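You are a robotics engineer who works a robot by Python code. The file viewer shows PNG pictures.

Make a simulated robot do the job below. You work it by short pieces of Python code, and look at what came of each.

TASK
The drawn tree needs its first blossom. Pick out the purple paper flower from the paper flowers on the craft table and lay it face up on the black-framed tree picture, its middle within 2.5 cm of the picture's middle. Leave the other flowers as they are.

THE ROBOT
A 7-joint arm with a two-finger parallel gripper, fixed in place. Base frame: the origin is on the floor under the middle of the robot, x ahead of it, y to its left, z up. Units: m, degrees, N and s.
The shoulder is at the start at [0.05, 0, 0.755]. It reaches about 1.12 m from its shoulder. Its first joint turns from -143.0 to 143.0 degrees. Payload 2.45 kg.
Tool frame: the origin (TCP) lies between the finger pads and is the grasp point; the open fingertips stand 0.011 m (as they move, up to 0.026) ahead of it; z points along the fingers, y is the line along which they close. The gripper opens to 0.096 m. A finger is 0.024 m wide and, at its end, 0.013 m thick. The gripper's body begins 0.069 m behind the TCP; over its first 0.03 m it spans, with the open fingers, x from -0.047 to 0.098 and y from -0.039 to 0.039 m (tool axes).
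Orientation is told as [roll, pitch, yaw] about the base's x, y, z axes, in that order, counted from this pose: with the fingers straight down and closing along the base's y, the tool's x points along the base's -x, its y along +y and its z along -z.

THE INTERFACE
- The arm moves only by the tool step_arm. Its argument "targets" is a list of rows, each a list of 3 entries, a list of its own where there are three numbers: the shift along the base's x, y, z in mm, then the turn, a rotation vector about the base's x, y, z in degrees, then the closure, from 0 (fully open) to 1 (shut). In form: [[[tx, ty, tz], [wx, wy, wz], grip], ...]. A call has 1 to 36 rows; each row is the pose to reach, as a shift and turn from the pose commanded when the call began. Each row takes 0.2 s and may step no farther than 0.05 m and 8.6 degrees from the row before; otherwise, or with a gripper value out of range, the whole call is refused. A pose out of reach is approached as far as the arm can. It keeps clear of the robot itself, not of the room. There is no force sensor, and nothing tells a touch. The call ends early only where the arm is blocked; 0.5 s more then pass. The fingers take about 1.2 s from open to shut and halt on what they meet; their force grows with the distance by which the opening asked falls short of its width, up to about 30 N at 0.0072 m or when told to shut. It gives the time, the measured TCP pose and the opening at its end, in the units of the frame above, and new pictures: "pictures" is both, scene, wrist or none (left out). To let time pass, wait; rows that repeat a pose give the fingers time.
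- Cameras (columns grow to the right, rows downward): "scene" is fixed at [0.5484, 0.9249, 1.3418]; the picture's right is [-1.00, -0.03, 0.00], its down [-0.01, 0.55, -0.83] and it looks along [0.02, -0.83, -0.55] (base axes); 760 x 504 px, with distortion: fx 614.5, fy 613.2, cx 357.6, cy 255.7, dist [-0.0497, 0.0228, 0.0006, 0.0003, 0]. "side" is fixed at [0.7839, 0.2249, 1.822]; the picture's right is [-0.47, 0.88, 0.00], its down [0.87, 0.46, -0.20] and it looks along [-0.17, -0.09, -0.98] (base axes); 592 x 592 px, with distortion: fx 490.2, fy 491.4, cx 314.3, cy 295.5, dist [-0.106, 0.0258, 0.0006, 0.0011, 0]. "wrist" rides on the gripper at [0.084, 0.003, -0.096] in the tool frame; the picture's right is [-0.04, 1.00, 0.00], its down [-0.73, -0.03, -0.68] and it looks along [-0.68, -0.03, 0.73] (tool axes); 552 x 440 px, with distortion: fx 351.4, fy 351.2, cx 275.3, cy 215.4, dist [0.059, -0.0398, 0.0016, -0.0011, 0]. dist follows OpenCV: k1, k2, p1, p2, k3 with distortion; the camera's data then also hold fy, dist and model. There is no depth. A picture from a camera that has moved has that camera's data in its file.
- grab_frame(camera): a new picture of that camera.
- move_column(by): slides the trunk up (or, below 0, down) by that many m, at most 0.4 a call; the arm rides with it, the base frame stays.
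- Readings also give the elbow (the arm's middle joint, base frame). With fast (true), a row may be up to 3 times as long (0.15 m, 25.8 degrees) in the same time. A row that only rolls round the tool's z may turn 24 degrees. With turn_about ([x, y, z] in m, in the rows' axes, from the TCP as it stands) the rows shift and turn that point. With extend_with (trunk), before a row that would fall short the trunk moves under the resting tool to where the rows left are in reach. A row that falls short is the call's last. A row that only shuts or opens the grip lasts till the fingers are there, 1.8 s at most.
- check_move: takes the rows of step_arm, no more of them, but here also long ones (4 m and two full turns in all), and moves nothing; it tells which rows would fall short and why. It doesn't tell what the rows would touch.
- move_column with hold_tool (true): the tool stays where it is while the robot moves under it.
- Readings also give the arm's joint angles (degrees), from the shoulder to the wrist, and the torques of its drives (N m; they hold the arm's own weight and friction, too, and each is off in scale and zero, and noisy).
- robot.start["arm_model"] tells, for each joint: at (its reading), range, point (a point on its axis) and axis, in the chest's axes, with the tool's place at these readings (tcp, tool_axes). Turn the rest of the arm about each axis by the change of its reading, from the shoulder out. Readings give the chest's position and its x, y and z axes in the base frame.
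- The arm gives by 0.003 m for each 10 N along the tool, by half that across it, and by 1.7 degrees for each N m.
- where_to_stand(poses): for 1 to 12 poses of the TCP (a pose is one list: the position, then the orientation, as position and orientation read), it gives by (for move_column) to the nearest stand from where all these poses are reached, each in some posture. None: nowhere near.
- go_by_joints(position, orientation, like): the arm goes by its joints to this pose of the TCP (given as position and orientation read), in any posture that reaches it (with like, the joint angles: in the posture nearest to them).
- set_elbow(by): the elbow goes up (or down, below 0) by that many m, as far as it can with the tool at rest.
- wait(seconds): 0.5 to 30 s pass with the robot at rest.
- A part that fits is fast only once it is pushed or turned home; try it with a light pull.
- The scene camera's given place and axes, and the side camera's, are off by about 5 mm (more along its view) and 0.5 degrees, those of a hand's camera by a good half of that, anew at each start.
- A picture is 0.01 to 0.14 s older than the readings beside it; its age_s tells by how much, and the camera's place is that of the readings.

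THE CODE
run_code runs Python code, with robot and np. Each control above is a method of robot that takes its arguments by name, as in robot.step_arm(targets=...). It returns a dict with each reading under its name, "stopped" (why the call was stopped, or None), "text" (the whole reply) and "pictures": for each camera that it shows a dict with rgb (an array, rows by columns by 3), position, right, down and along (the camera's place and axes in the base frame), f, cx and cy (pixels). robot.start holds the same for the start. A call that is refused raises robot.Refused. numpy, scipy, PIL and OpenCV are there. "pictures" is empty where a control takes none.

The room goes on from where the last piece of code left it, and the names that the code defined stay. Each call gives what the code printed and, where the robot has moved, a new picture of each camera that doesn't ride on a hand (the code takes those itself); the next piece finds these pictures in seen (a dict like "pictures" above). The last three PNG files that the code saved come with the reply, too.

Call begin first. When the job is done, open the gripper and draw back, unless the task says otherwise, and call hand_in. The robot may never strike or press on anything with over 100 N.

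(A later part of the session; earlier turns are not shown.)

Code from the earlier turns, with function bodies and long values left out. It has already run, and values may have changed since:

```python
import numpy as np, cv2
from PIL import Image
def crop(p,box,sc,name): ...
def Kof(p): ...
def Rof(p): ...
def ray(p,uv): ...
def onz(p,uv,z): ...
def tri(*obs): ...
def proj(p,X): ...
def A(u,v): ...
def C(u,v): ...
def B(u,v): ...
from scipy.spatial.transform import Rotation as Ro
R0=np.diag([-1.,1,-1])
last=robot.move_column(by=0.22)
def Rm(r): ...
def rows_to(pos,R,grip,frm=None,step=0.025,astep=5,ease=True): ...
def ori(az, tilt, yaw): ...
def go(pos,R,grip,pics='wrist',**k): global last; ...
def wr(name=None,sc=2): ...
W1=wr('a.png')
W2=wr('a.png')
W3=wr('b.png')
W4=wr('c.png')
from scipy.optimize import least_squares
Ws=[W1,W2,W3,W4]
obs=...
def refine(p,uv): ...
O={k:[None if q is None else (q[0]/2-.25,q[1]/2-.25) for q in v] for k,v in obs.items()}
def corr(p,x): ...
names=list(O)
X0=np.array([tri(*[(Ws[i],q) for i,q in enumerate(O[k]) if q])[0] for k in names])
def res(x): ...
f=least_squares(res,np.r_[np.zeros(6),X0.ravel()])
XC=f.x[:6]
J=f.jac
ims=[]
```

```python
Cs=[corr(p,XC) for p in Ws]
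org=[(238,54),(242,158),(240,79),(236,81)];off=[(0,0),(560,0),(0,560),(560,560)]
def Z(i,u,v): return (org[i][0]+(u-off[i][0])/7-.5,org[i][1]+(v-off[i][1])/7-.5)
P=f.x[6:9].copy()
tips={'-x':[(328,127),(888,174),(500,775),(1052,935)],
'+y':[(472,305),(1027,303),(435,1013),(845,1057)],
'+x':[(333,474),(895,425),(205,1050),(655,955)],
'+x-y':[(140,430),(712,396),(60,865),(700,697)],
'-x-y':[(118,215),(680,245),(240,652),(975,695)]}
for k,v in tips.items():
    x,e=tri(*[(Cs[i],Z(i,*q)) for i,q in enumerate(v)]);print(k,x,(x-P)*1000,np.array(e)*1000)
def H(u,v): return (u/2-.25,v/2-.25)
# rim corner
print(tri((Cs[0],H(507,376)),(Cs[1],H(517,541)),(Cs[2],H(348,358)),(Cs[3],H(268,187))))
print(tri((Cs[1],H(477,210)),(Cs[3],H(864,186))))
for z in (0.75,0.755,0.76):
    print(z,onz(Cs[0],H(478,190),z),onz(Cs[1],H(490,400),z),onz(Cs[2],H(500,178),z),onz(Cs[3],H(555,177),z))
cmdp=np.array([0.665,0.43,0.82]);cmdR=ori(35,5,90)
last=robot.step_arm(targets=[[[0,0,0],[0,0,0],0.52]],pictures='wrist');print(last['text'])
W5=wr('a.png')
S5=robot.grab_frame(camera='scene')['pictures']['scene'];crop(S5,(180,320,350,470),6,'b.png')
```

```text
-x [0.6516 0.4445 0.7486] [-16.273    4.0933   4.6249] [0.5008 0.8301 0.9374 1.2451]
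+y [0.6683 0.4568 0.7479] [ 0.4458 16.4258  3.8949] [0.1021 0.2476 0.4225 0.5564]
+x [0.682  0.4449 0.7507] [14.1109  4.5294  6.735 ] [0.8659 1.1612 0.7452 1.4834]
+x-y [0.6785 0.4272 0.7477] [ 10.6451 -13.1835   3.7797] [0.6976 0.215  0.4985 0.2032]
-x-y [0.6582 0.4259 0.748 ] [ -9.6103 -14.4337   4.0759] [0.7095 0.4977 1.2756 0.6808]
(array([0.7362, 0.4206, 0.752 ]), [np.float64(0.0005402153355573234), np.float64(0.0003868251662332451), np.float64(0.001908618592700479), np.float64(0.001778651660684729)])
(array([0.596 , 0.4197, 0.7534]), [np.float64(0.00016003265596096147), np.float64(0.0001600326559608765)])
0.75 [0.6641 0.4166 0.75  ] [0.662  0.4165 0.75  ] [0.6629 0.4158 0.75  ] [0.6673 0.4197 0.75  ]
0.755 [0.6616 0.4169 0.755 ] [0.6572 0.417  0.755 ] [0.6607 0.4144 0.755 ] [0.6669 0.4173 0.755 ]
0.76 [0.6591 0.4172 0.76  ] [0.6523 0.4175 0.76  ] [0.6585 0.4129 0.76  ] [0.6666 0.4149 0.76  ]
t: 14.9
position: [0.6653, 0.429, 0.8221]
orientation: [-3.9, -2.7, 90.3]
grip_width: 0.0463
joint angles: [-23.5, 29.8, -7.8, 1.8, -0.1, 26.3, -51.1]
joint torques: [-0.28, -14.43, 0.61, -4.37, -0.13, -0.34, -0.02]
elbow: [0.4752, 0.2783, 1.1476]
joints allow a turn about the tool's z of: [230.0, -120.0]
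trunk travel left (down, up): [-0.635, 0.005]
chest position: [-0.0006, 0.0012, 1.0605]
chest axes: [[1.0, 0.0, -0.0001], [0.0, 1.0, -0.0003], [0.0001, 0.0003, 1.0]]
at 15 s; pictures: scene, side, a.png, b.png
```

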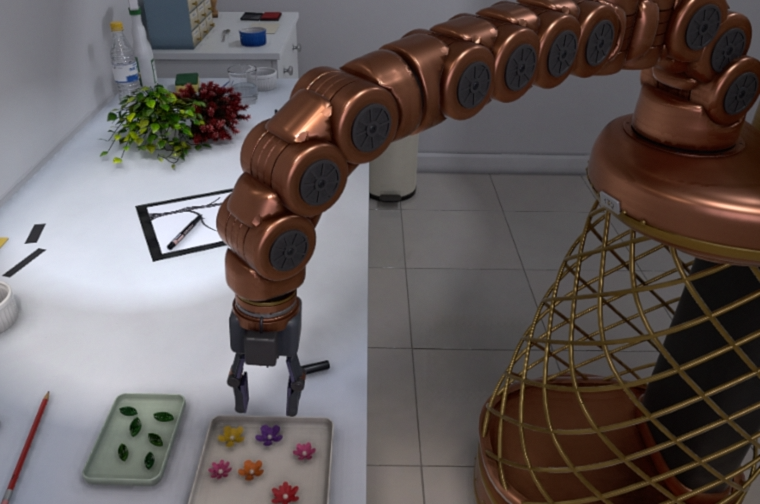

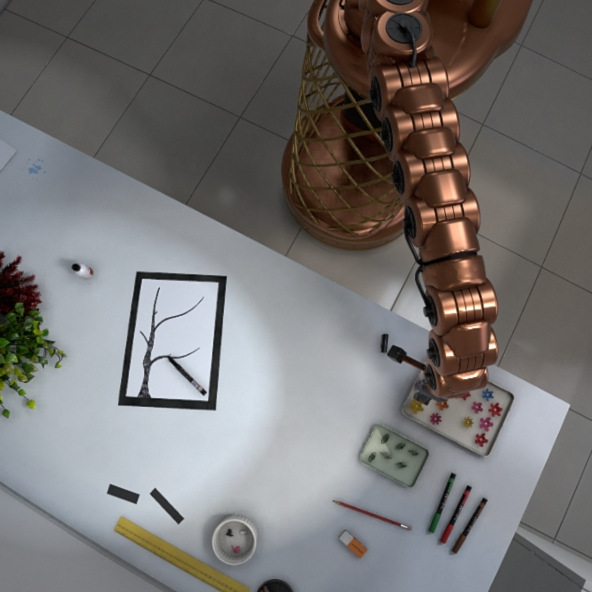

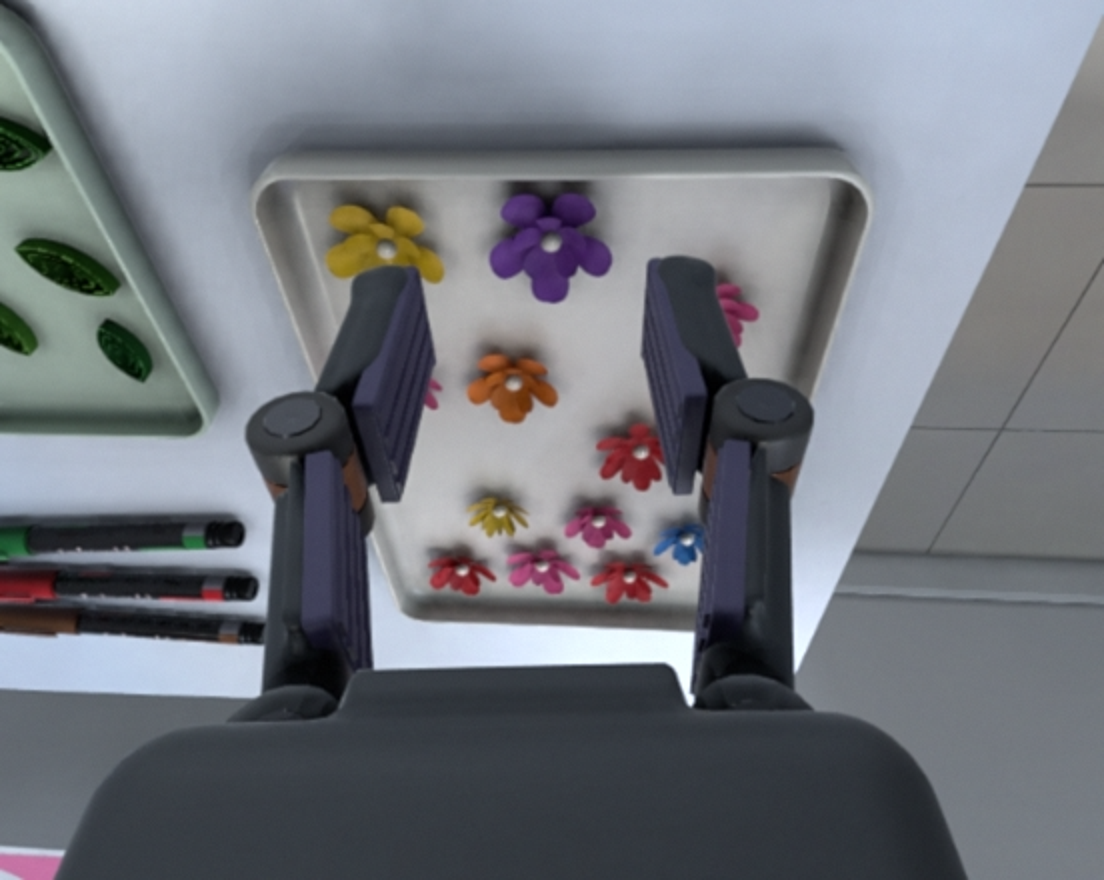

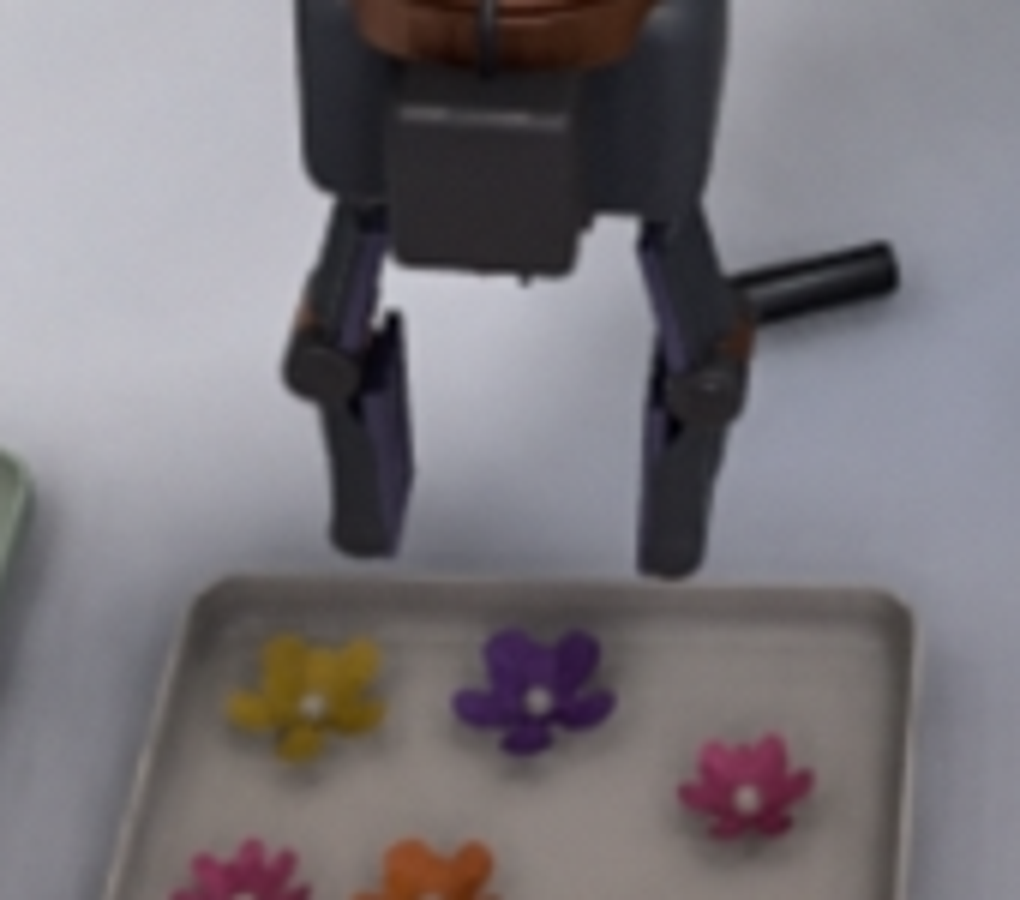

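```python
def ortho(p,z,c=(0.668,0.45),half=0.07,ppm=4000):
    n=int(2*half*ppm); ii=(np.arange(n)+.5)/ppm-half
    X,Y=np.meshgrid(c[0]+ii,c[1]-ii)
    uv=proj(p,np.c_[X.ravel(),Y.ravel(),np.full(X.size,z)]).reshape(n,n,2).astype(np.float32)
    return cv2.remap(p['rgb'],uv[...,0],uv[...,1],cv2.INTER_CUBIC)
def grid(im,c=(0.668,0.45),half=0.07,ppm=4000):
    im=im.copy()
    for t in np.arange(-half,half,0.01):
        k=int((t+half)*ppm); 
        ov=im.copy();cv2.line(ov,(k,0),(k,9999),(0,0,0),1);cv2.line(ov,(0,k),(9999,k),(0,0,0),1);im=cv2.addWeighted(im,.8,ov,.2,0)
    return im
os_=[grid(ortho(p,0.748)) for p in Cs]
Image.fromarray(np.vstack([np.hstack(os_[:2]),np.hstack(os_[2:])])).save('a.png')
def toolframe(p,r):
    T=Rm(r).as_matrix()@R0; q=dict(p); q['position']=T.T@(p['position']-np.array(r['position']))
    for k in('right','down','along'): q[k]=T.T@p[k]
    return q
T5=toolframe(corr(W5,XC),last);T5n=toolframe(W5,last)
def pair(T,ul,ur,w):
    o,a=ray(T,ul);_,b=ray(T,ur)
    # same x,z, y differing by w
    s_=np.linalg.lstsq(np.c_[-a,b],np.array([0,w,0]),rcond=None)[0]
    return o+a*s_[0],o+b*s_[1]
for T in (T5,T5n):
    print(pair(T,H(418,268),H(648,261),0.0463),pair(T,H(436,363),H(642,355),0.0463))
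    print(pair(T,H(274,310),H(793,293),0.0961),pair(T,H(309,405),H(770,391),0.0961))
crop(W5,(150,110,390,260),5,'b.png')
```

```text
(array([ 0.0104, -0.0243,  0.0324]), array([0.0108, 0.022 , 0.0326])) (array([-0.0134, -0.0239,  0.0325]), array([-0.0127,  0.0224,  0.033 ]))
(array([ 0.0104, -0.049 ,  0.0177]), array([0.0113, 0.0471, 0.0183])) (array([-0.0131, -0.0486,  0.0182]), array([-0.0123,  0.0475,  0.0189]))
(array([ 0.0113, -0.027 ,  0.0312]), array([0.0111, 0.0193, 0.0311])) (array([-0.0126, -0.027 ,  0.0312]), array([-0.0124,  0.0193,  0.0313]))
(array([ 0.0117, -0.0518,  0.0168]), array([0.0115, 0.0443, 0.0167])) (array([-0.0119, -0.0519,  0.0171]), array([-0.012 ,  0.0442,  0.0169]))
at 15 s; pictures: a.png, b.png
```

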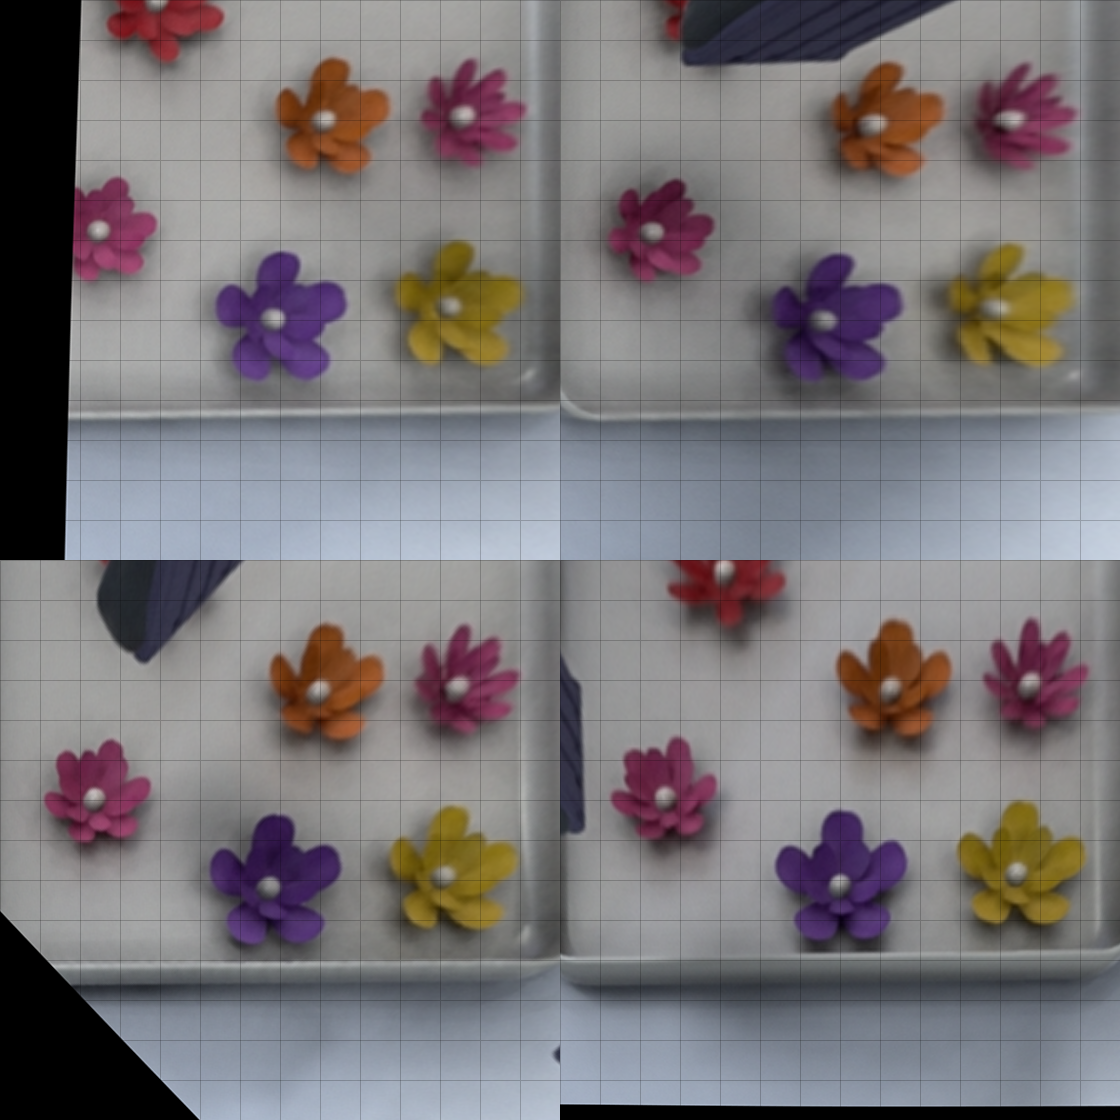

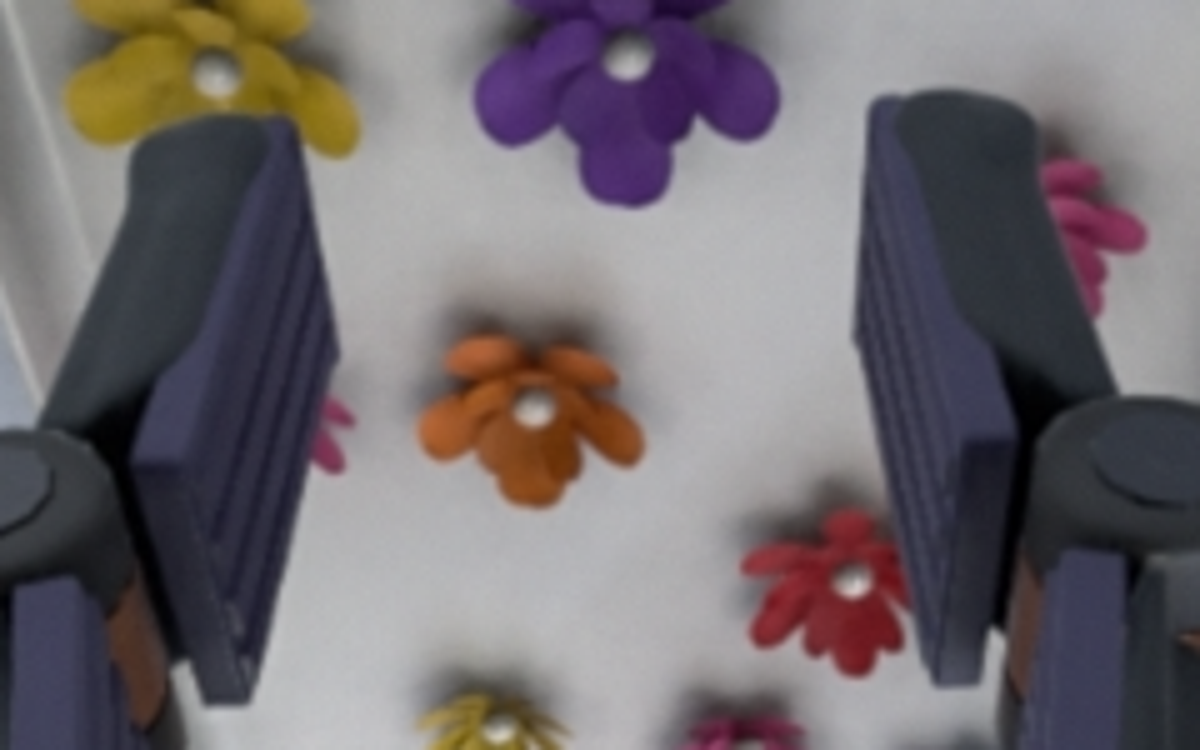

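```python
def go(pos,R,grip,pics='none',**k):
    global last,cmdp,cmdR
    rr=rows_to(pos,R,grip,frm=(cmdp,cmdR),**k)
    assert len(rr)<=36,len(rr)
    c=robot.check_move(targets=rr)['text']
    if 'every row' not in c:
        print('NOT MOVED',c); return None
    last=robot.step_arm(targets=rr,pictures=pics)
    cmdp=np.array(pos,float);cmdR=R
    print(last['stopped'],last['position'],last['orientation'],last['grip_width'],last['joint angles'])
    return last
go([0.665,0.43,0.88],ori(35,8,75),0.52)
go([0.80,-0.10,0.88],ori(-7,14,0),0.52); V1=wr('a.png');r1=last
go([0.81,-0.10,0.86],ori(-7,12,60),0.52); V2=wr('b.png');r2=last
```

```text
None [0.666, 0.4284, 0.8809] [-5.1, -6.2, 75.4] 0.0463 [-25.8, 26.1, -6.3, 5.2, 2.3, 24.2, -37.4]
None [0.8022, -0.1021, 0.882] [-1.5, -13.6, 0.5] 0.0463 [-9.2, 25.0, 12.1, 7.1, -4.4, 20.5, -13.6]
None [0.8101, -0.1018, 0.8619] [-11.1, -4.4, 60.6] 0.0463 [4.0, 26.5, 2.5, 6.0, -0.8, 21.5, -68.7]
at 24 s; pictures: scene, side, a.png, b.png
```

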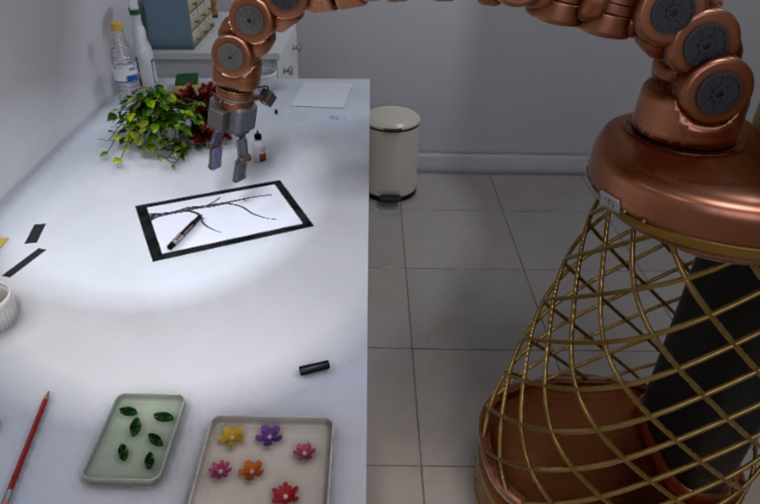

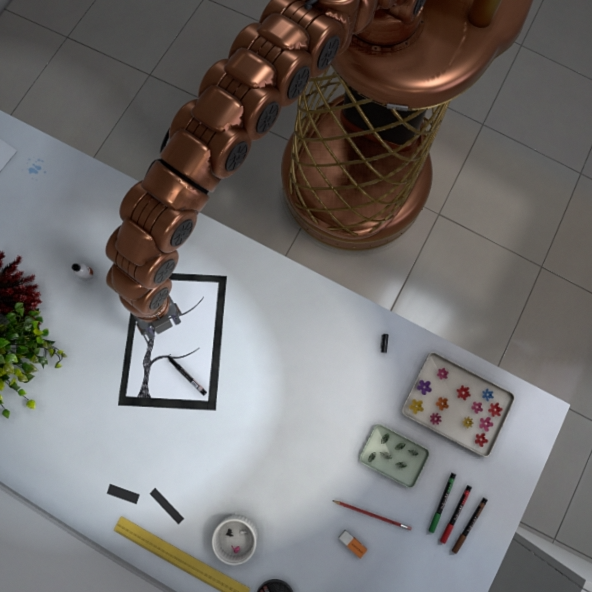

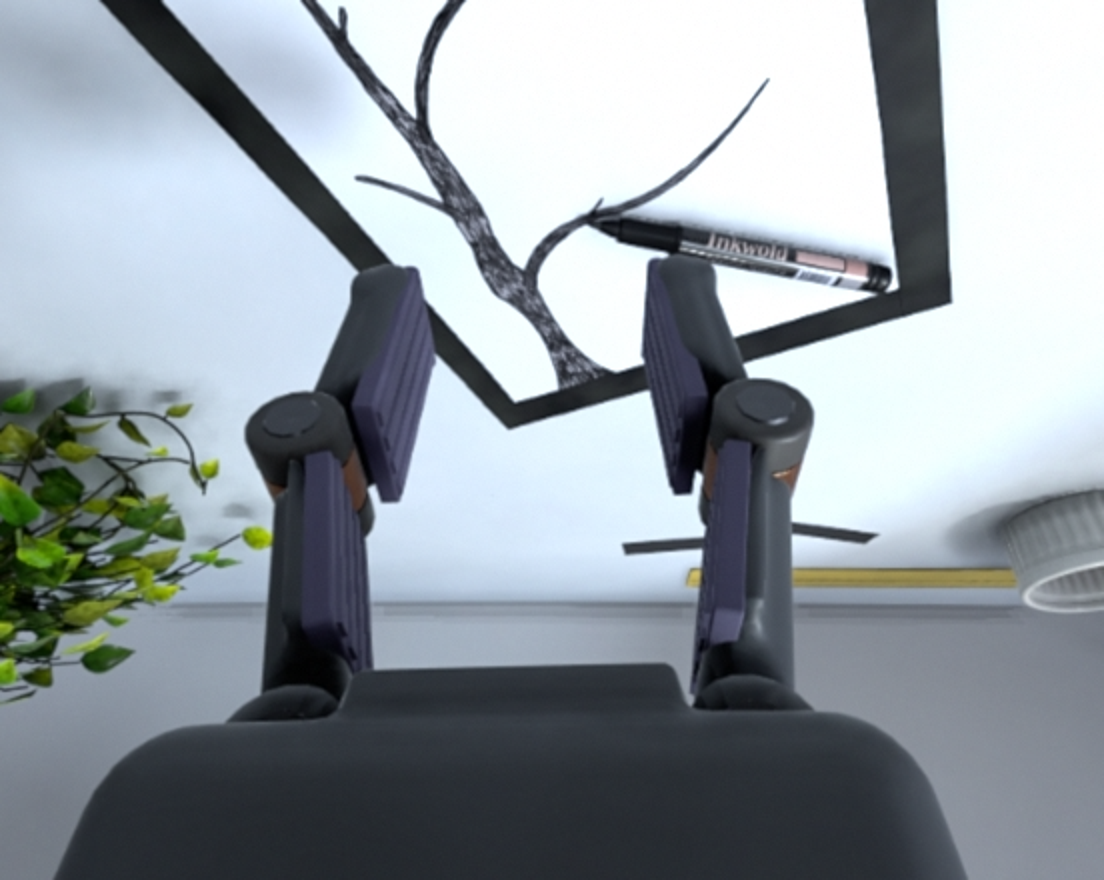

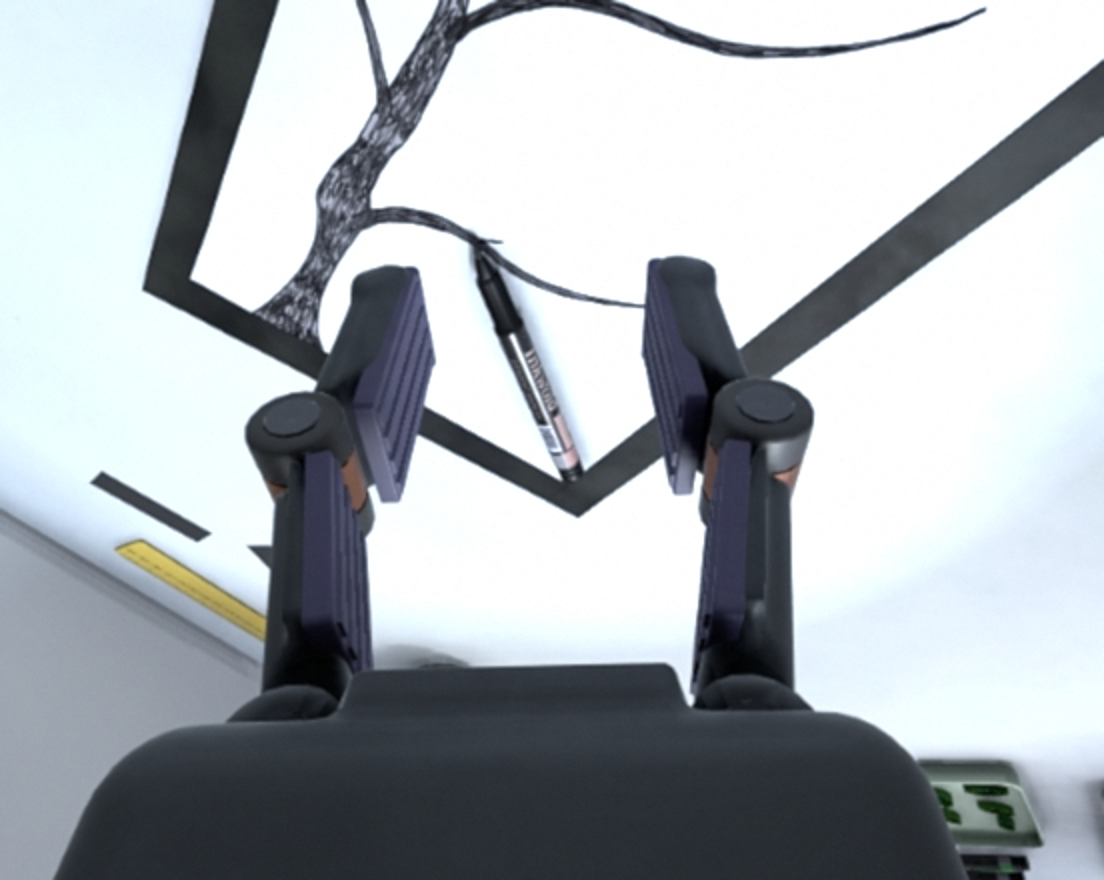

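```python
go([0.68,-0.14,0.92],ori(-12,4,15),0.65); V3=wr('a.png');r3=last
go([0.78,-0.14,0.82],ori(-10,10,20),0.65); V4=wr('b.png');r4=last
```

```text
None [0.6808, -0.1406, 0.9223] [-1.7, -3.4, 15.4] 0.0341 [4.3, 18.7, 6.9, 15.2, -8.5, 19.6, -27.1]
None [0.7807, -0.1408, 0.8221] [-4.7, -8.4, 20.5] 0.0341 [2.2, 26.7, 6.3, 7.5, -1.5, 20.1, -34.4]
at 28 s; pictures: scene, side, a.png, b.png
```

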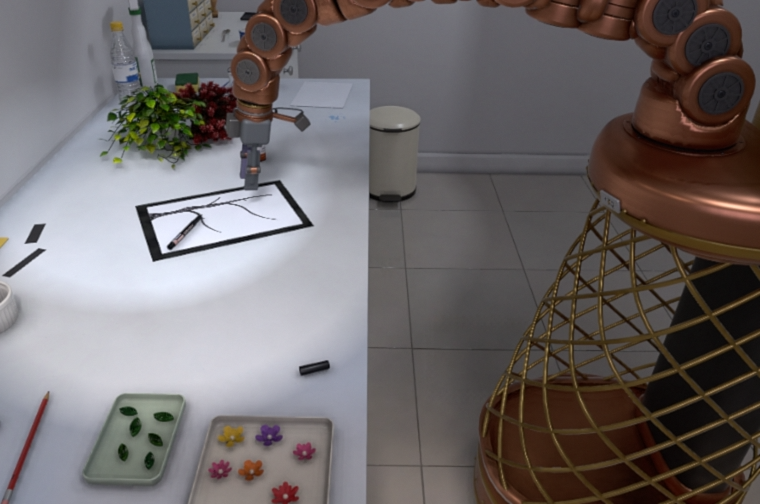

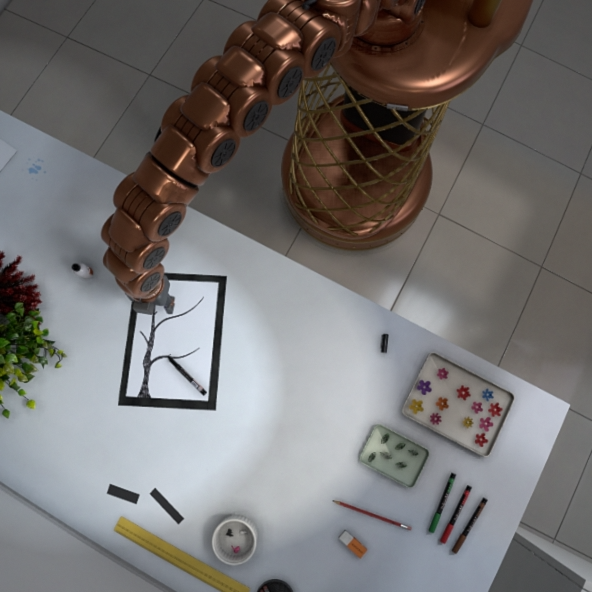

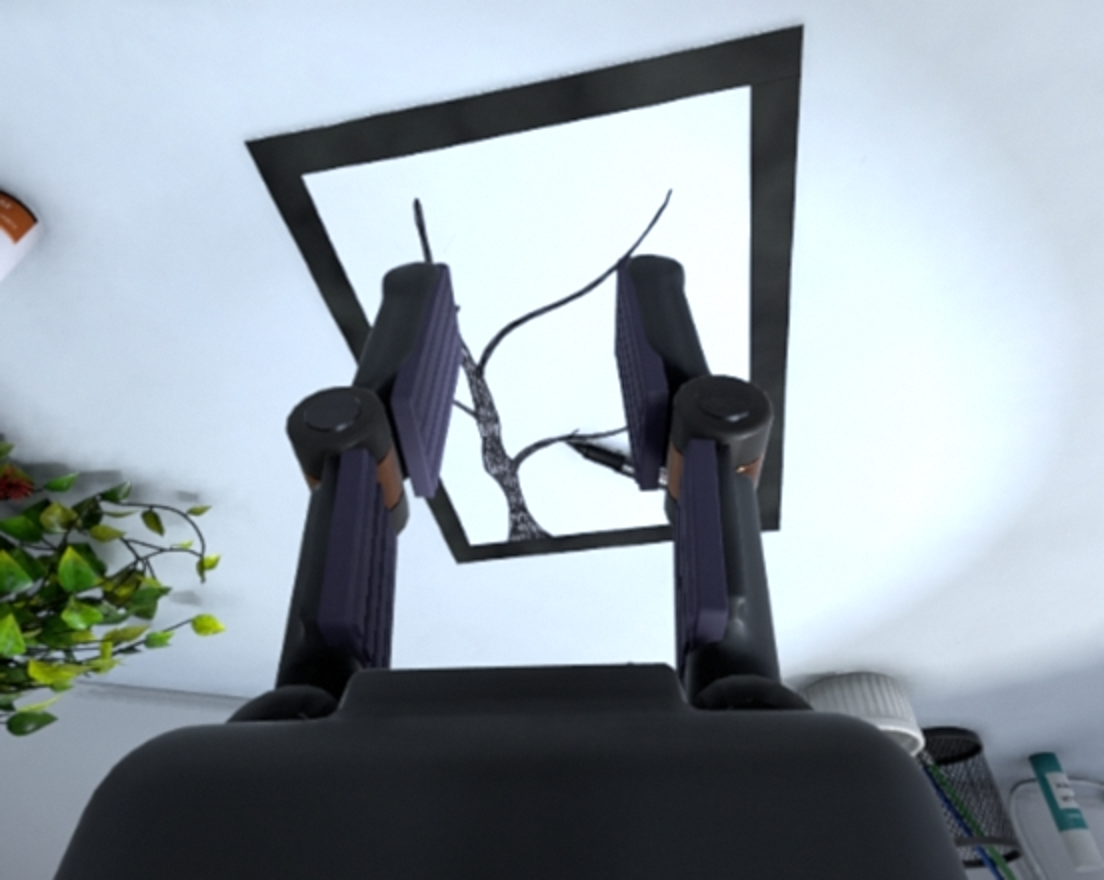

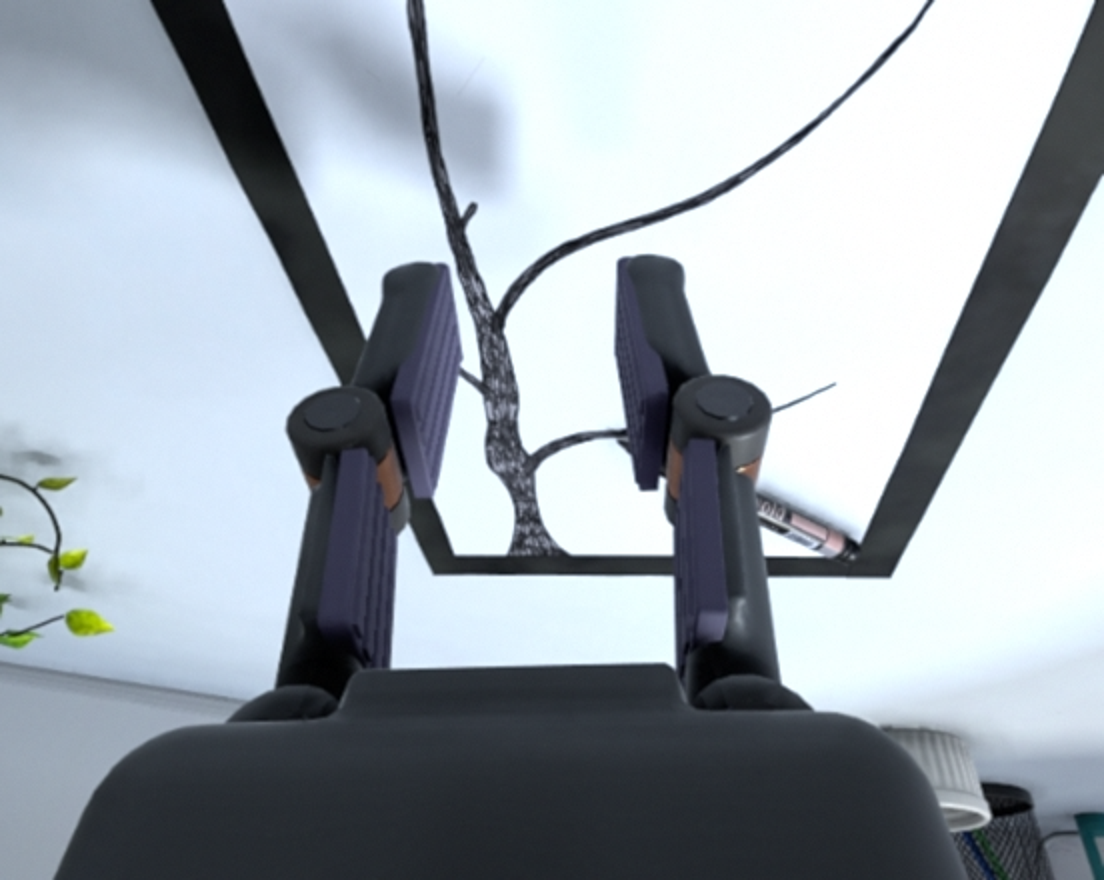

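```python
Vs=[V1,V2,V3,V4]; ALL=Ws+Vs
pobs={'c_far_r':[(510,429),(143,290),(458,563),(435,574)],
'c_far_l':[(952,302),(579,517),(779,530),(891,576)],
'i_far_r':[(514,403),(190,279),(470,546),(453,555)],
'tip_low':[(769,79),None,None,(836,384)],
'tip_up':[None,(986,10),(671,189),None],
'twig':[(342,7),None,(457,307),(475,203)],
'twig2':[(603,199),(502,242),(579,430),None],
'crotch':[(418,118),(466,14),(478,366),(497,311)],
'c_near_r':[None,None,(245,142),None],
'c_near_l':[None,None,(804,24),None]}
OO={k:v+[None]*4 for k,v in O.items()}
for k,v in pobs.items(): OO[k]=[None]*4+[None if q is None else H(*q) for q in v]
nn=list(OO)
Xi=np.array([onz(*[(ALL[i],q) for i,q in enumerate(OO[k]) if q][0],0.745) for k in nn])
fing=[(0.0961,[(274,310),(793,293),(309,405),(770,391)]),(0.0463,[(418,268),(648,261),(436,363),(642,355)]),(0.0341,[(448,264),(618,259),(463,359),(615,353)])]
def res2(x,wf):
    r=[];cs=[]
    e=x[14:14+48].reshape(8,6)
    for p,ee in zip(ALL,e):
        q=corr(p,x[:6]); q['position']=q['position']+ee[:3]; Rr=Rof(q)@Ro.from_rotvec(ee[3:]).as_matrix().T; q['right'],q['down'],q['along']=Rr; cs.append(q)
    X=x[62:].reshape(-1,3)
    for j,k in enumerate(nn):
        for i,q in enumerate(OO[k]):
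            if q: r+=list((proj(cs[i],X[j])[0]-q)/0.5)
        r.append((X[j,2]-(x[6] if k in pobs else x[7]))/(0.0003 if k in pobs else 0.0006))
    T=corr(T5n,x[:6])
    for (w,uv),zt in zip(fing,x[8:11]):
        pts=[[x[11],-w/2,zt],[x[11],w/2,zt],[-x[11],-w/2,zt],[-x[11],w/2,zt]]
        r+=list((proj(T,pts)-np.array([H(*q) for q in uv])).ravel()/0.7)
    r+=[(x[8]-0.011)/wf,x[12],x[13]]
    return np.r_[r,x[:3]/[0.003,0.003,0.005],x[3:6]/0.006,(e/[.0007,.0007,.0007,.002,.002,.002]).ravel()]
for wf in (1,0.0005):
    x0=np.r_[XC,0.74,0.745,0.011,0.025,0.026,0.012,0,0,np.zeros(48),Xi.ravel()]
    g=least_squares(res2,x0,args=(wf,),x_scale=0.001)
    sg=np.sqrt(np.diag(np.linalg.inv(g.jac.T@g.jac)))
    print('cost',g.cost,len(g.fun)-len(x0),g.x[:12],sg[:12])
    XX=dict(zip(nn,g.x[62:].reshape(-1,3)))
    for k in('purple','yellow','c_far_r','c_far_l','c_near_r','c_near_l','twig2'):print(k,XX[k])
    print('mid',np.mean([XX[k] for k in XX if k.startswith('c_')],0))
```

```text
cost 24.140991558083346 103 [ 0.0033  0.0008 -0.0013 -0.     -0.0031  0.0007  0.7446  0.748   0.0153
  0.029   0.0301  0.0117] [0.0004 0.0023 0.0025 0.002  0.0028 0.0019 0.0041 0.0036 0.0034 0.0035
 0.0035 0.0001]
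purple [0.667  0.4401 0.7478]
yellow [0.7121 0.4426 0.7478]
c_far_r [ 1.0146 -0.1296  0.7444]
c_far_l [0.9201 0.0638 0.7445]
c_near_r [ 0.7406 -0.2488  0.7446]
c_near_l [ 0.6523 -0.0593  0.7446]
twig2 [ 0.8639 -0.0827  0.7446]
mid [ 0.8319 -0.0935  0.7445]
cost 24.890214743688322 103 [ 0.0033  0.0036 -0.0044  0.0001 -0.0032  0.0008  0.7492  0.7521  0.0111
  0.0248  0.0259  0.0117] [0.0004 0.0005 0.0005 0.002  0.0028 0.0019 0.0015 0.0013 0.0005 0.0006
 0.0006 0.0001]
purple [0.6667 0.4399 0.752 ]
yellow [0.7119 0.4424 0.7519]
c_far_r [ 1.0131 -0.1294  0.749 ]
c_far_l [0.9188 0.0635 0.7491]
c_near_r [ 0.7398 -0.2485  0.7492]
c_near_l [ 0.6517 -0.0594  0.7492]
twig2 [ 0.8628 -0.0827  0.7492]
mid [ 0.8308 -0.0935  0.7491]
at 28 s; pictures: none, as the robot has not moved
```

```python
XC=g.x[:6].copy(); MID=np.array([0.8308,-0.0935,0.749]); PF=XX['purple'].copy()
def Rt(R): return R.as_matrix()@R0
def tcp_for(tip,R,zt=0.0258): return np.array(tip)-Rt(R)[:,2]*zt
go([0.76,-0.05,0.88],ori(0,10,30),0.62)
go([0.665,0.438,0.86],ori(45,7,75),0.62)
for az,t in ((35,0),(35,2),(35,3),(35,4),(55,3),(55,4),(55,5),(75,3),(75,4),(75,5),(75,6),(75,8)):
    R=ori(az,t,75)
    rr=rows_to(tcp_for([0.667,0.44,0.78],R),R,0.62,frm=(cmdp,cmdR))
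    a=robot.check_move(targets=rr)['text'][:60]
    rr=rows_to(tcp_for([0.667,0.44,0.749],R),R,0.62,frm=(cmdp,cmdR))
    print(az,t,a,'|',robot.check_move(targets=rr)['text'][:60])
```

```text
None [0.7601, -0.0513, 0.8822] [-5.0, -8.4, 30.6] 0.0367 [0.1, 22.3, 3.3, 12.0, -1.9, 18.5, -35.5]
None [0.6638, 0.4354, 0.863] [-3.3, -6.0, 75.1] 0.0367 [-20.5, 28.1, -9.8, 2.9, 2.6, 25.7, -35.1]
35 0 would fall short: row 3 (row 3: the arm can't take that pose | would fall short: row 4 (row 4: the arm can't take that pose
35 2 every row is in reach | would fall short: row 4 (row 4: the arm can't take that pose
35 3 every row is in reach | every row is in reach
35 4 every row is in reach | every row is in reach
55 3 every row is in reach | every row is in reach
55 4 every row is in reach | every row is in reach
55 5 every row is in reach | every row is in reach
75 3 every row is in reach | every row is in reach
75 4 every row is in reach | every row is in reach
75 5 every row is in reach | every row is in reach
75 6 every row is in reach | every row is in reach
75 8 every row is in reach | every row is in reach
at 34 s; pictures: scene, side
```

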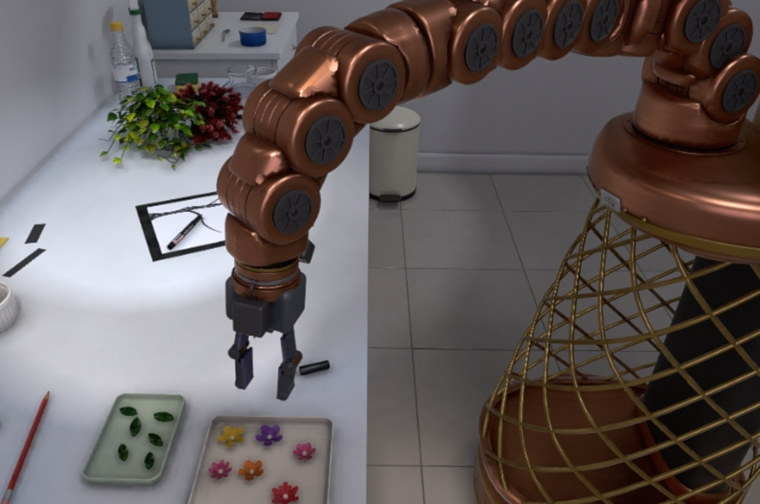

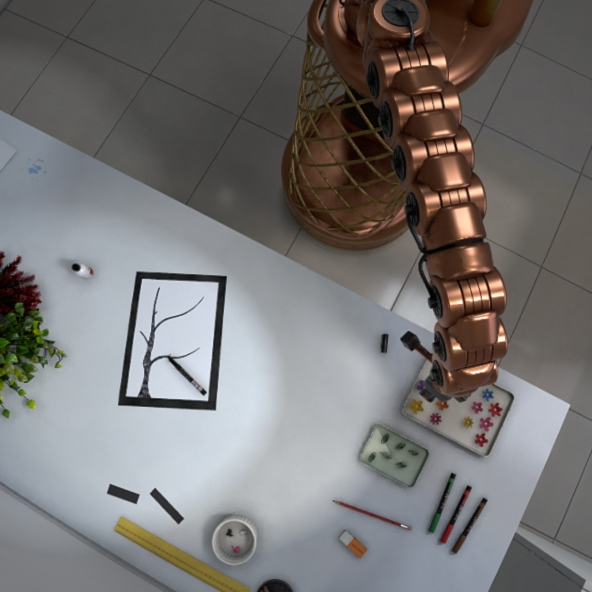

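```python
RG=ori(65,4,75)
go(tcp_for([0.667,0.440,0.80],RG),RG,0.62,step=0.012); G1=wr();g1=last
go(tcp_for([0.667,0.440,0.775],RG),RG,0.62,step=0.006); G2=wr();g2=last
def tipof(r,zt=0.0258): return np.array(r['position'])+Rt(Rm(r))[:,2]*zt
print(tipof(g1),tipof(g2),cmdp,cmdR.as_euler('xyz',degrees=True))
crop(G1,(170,70,380,230),5,'a.png');crop(G2,(170,70,380,230),5,'b.png')
S=robot.grab_frame(camera='scene')['pictures']['scene'];crop(S,(200,380,330,480),8,'c.png')
```

```text
None [0.6668, 0.437, 0.8276] [-0.6, -3.8, 75.0] 0.0367 [-22.8, 32.4, -8.1, -2.6, -0.2, 30.0, -36.3]
None [0.6674, 0.4378, 0.8032] [-0.6, -3.9, 75.2] 0.0367 [-27.4, 31.6, -4.9, -1.1, 1.1, 28.8, -38.1]
[0.6675 0.4386 0.8019] [0.6681 0.4394 0.7775] [0.6662 0.4384 0.8007] [-0.6957 -3.9391 75.0239]
at 37 s; pictures: scene, side, a.png, b.png, c.png
```

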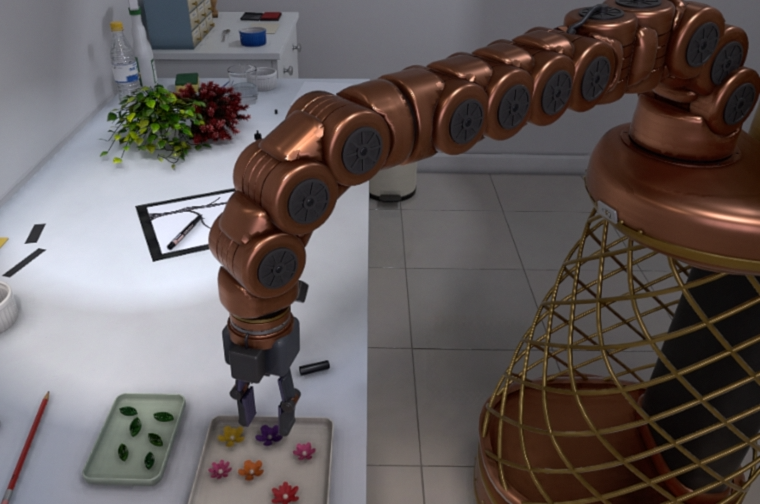

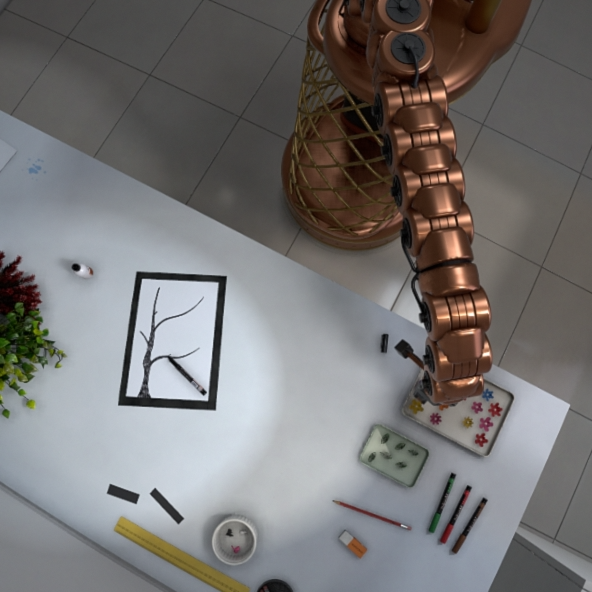

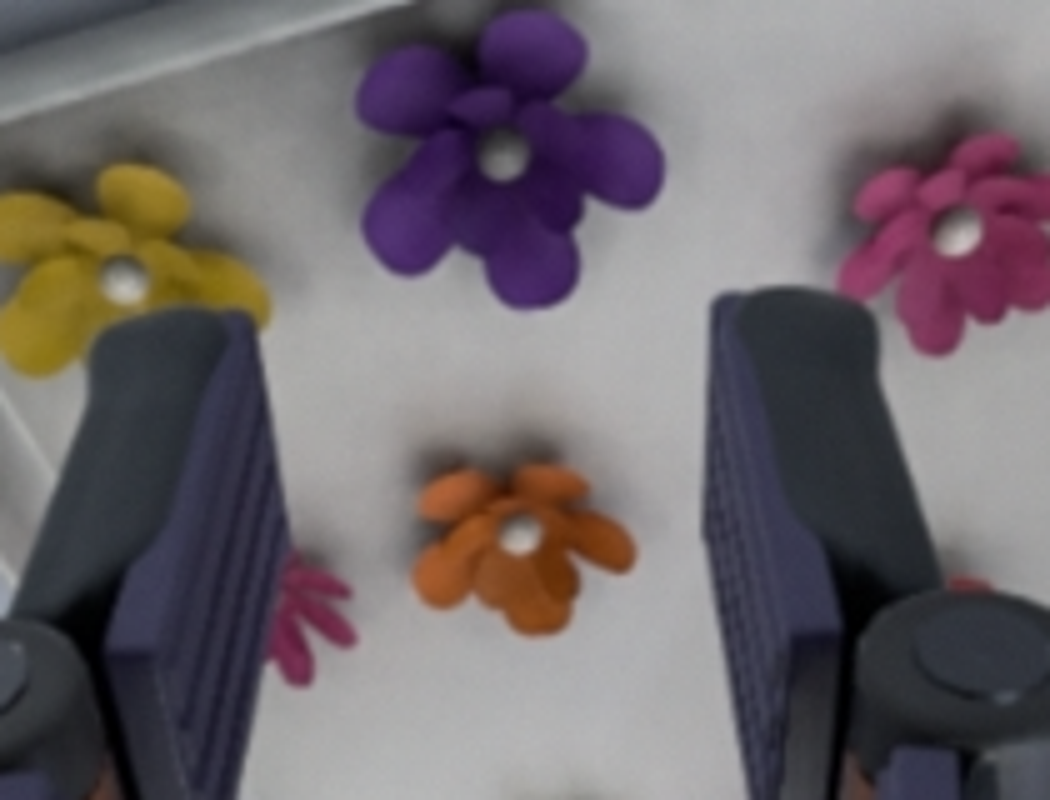

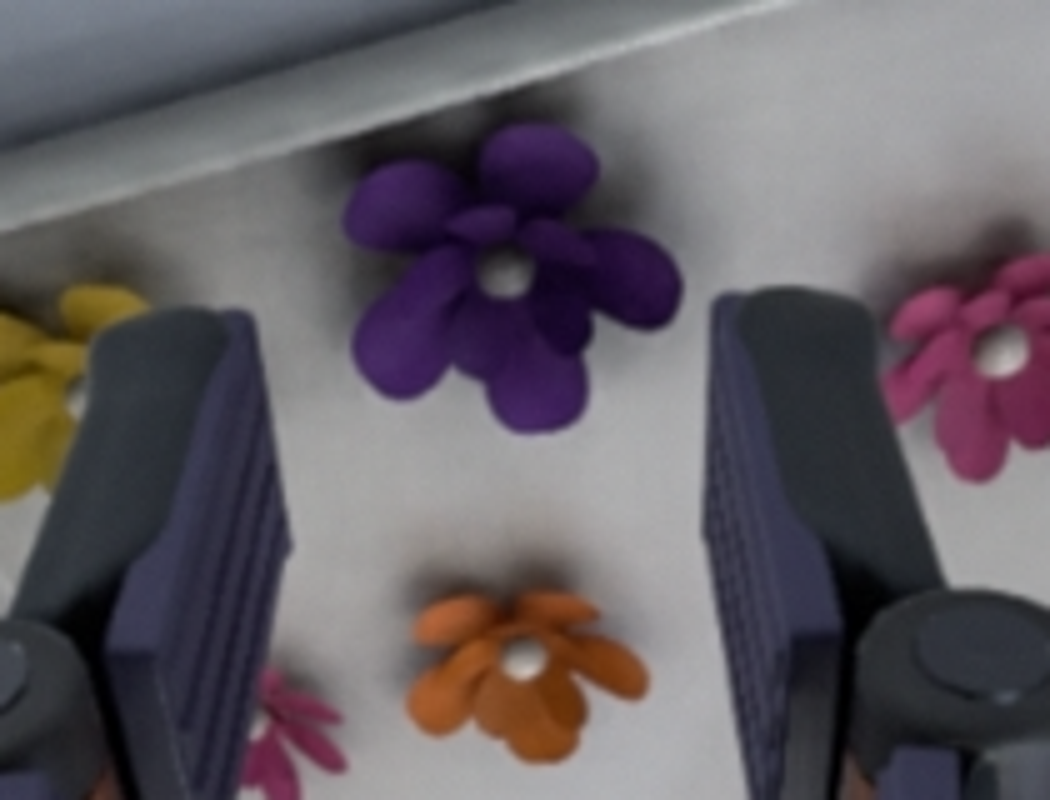

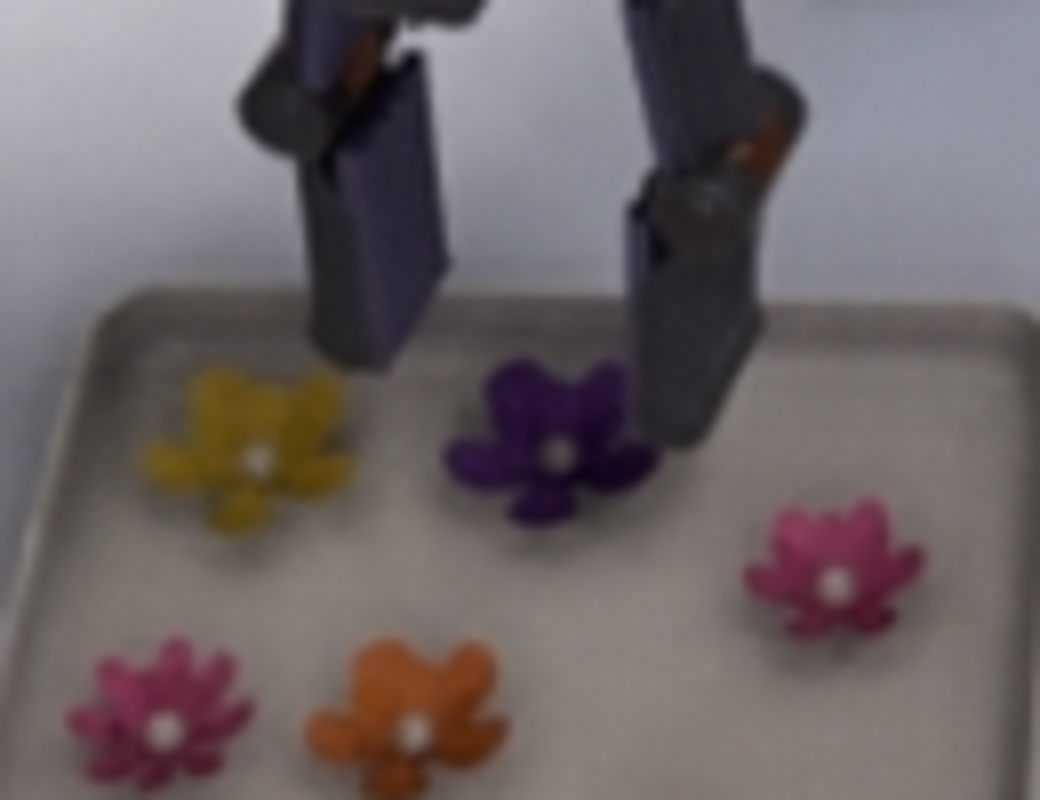

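```python
def Q(u,v): return (170+u/5-.5,70+v/5-.5)
CG1,CG2=corr(G1,XC),corr(G2,XC)
print(onz(CG1,Q(503,156),0.752),onz(CG2,Q(506,271),0.752),tri((CG1,Q(503,156)),(CG2,Q(506,271))))
def foot(tip,R,w):
    T=Rt(R);out=[]
    for sgn in(-1,1):
        out.append(np.array([tip+T@np.array([x,sgn*y,0]) for x,y in((-.012,w/2),(.012,w/2),(.012,w/2+.013),(-.012,w/2+.013))]))
    return out
def footmap(p,z,fs,c=(0.667,0.442),half=0.055,ppm=9000):
    im=ortho(p,z,c,half,ppm).copy()
    for ff,col in fs:
        for q in ff:
            pts=np.c_[(q[:,0]-c[0]+half)*ppm,(c[1]+half-q[:,1])*ppm].astype(np.int32)
            cv2.polylines(im,[pts],True,col,1,cv2.LINE_AA)
    return im
Cs=[corr(p,XC) for p in Ws]
for z in (0.757,0.761,0.765):
    print(z,onz(Cs[0],H(478,190),z),onz(Cs[1],H(490,400),z),onz(Cs[2],H(500,178),z),onz(Cs[3],H(555,177),z),onz(CG2,Q(250,157),z))
cand=foot(np.array([0.6650,0.4405,0.756]),ori(65,4,73),0.0367)
Image.fromarray(footmap(CG1,0.756,[(foot(tipof(g2),Rm(g2),0.0367),(0,255,0)),(cand,(255,0,0))])).save('a.png')
Image.fromarray(footmap(CG2,0.756,[(foot(tipof(g2),Rm(g2),0.0367),(0,255,0)),(cand,(255,0,0))])).save('b.png')
```

```text
[0.6668 0.4395 0.752 ] [0.6667 0.4404 0.752 ] (array([0.6649, 0.4346, 0.7618]), [np.float64(0.00020966091522620718), np.float64(0.0002096609152263372)])
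0.757 [0.6635 0.417  0.757 ] [0.6613 0.4162 0.757 ] [0.6612 0.4159 0.757 ] [0.6657 0.419  0.757 ] [0.6835 0.4203 0.757 ]
0.761 [0.6614 0.4173 0.761 ] [0.6574 0.4166 0.761 ] [0.6594 0.4147 0.761 ] [0.6654 0.4171 0.761 ] [0.6822 0.4184 0.761 ]
0.765 [0.6594 0.4176 0.765 ] [0.6535 0.417  0.765 ] [0.6576 0.4135 0.765 ] [0.6651 0.4151 0.765 ] [0.6809 0.4165 0.765 ]
at 37 s; pictures: a.png, b.png
```

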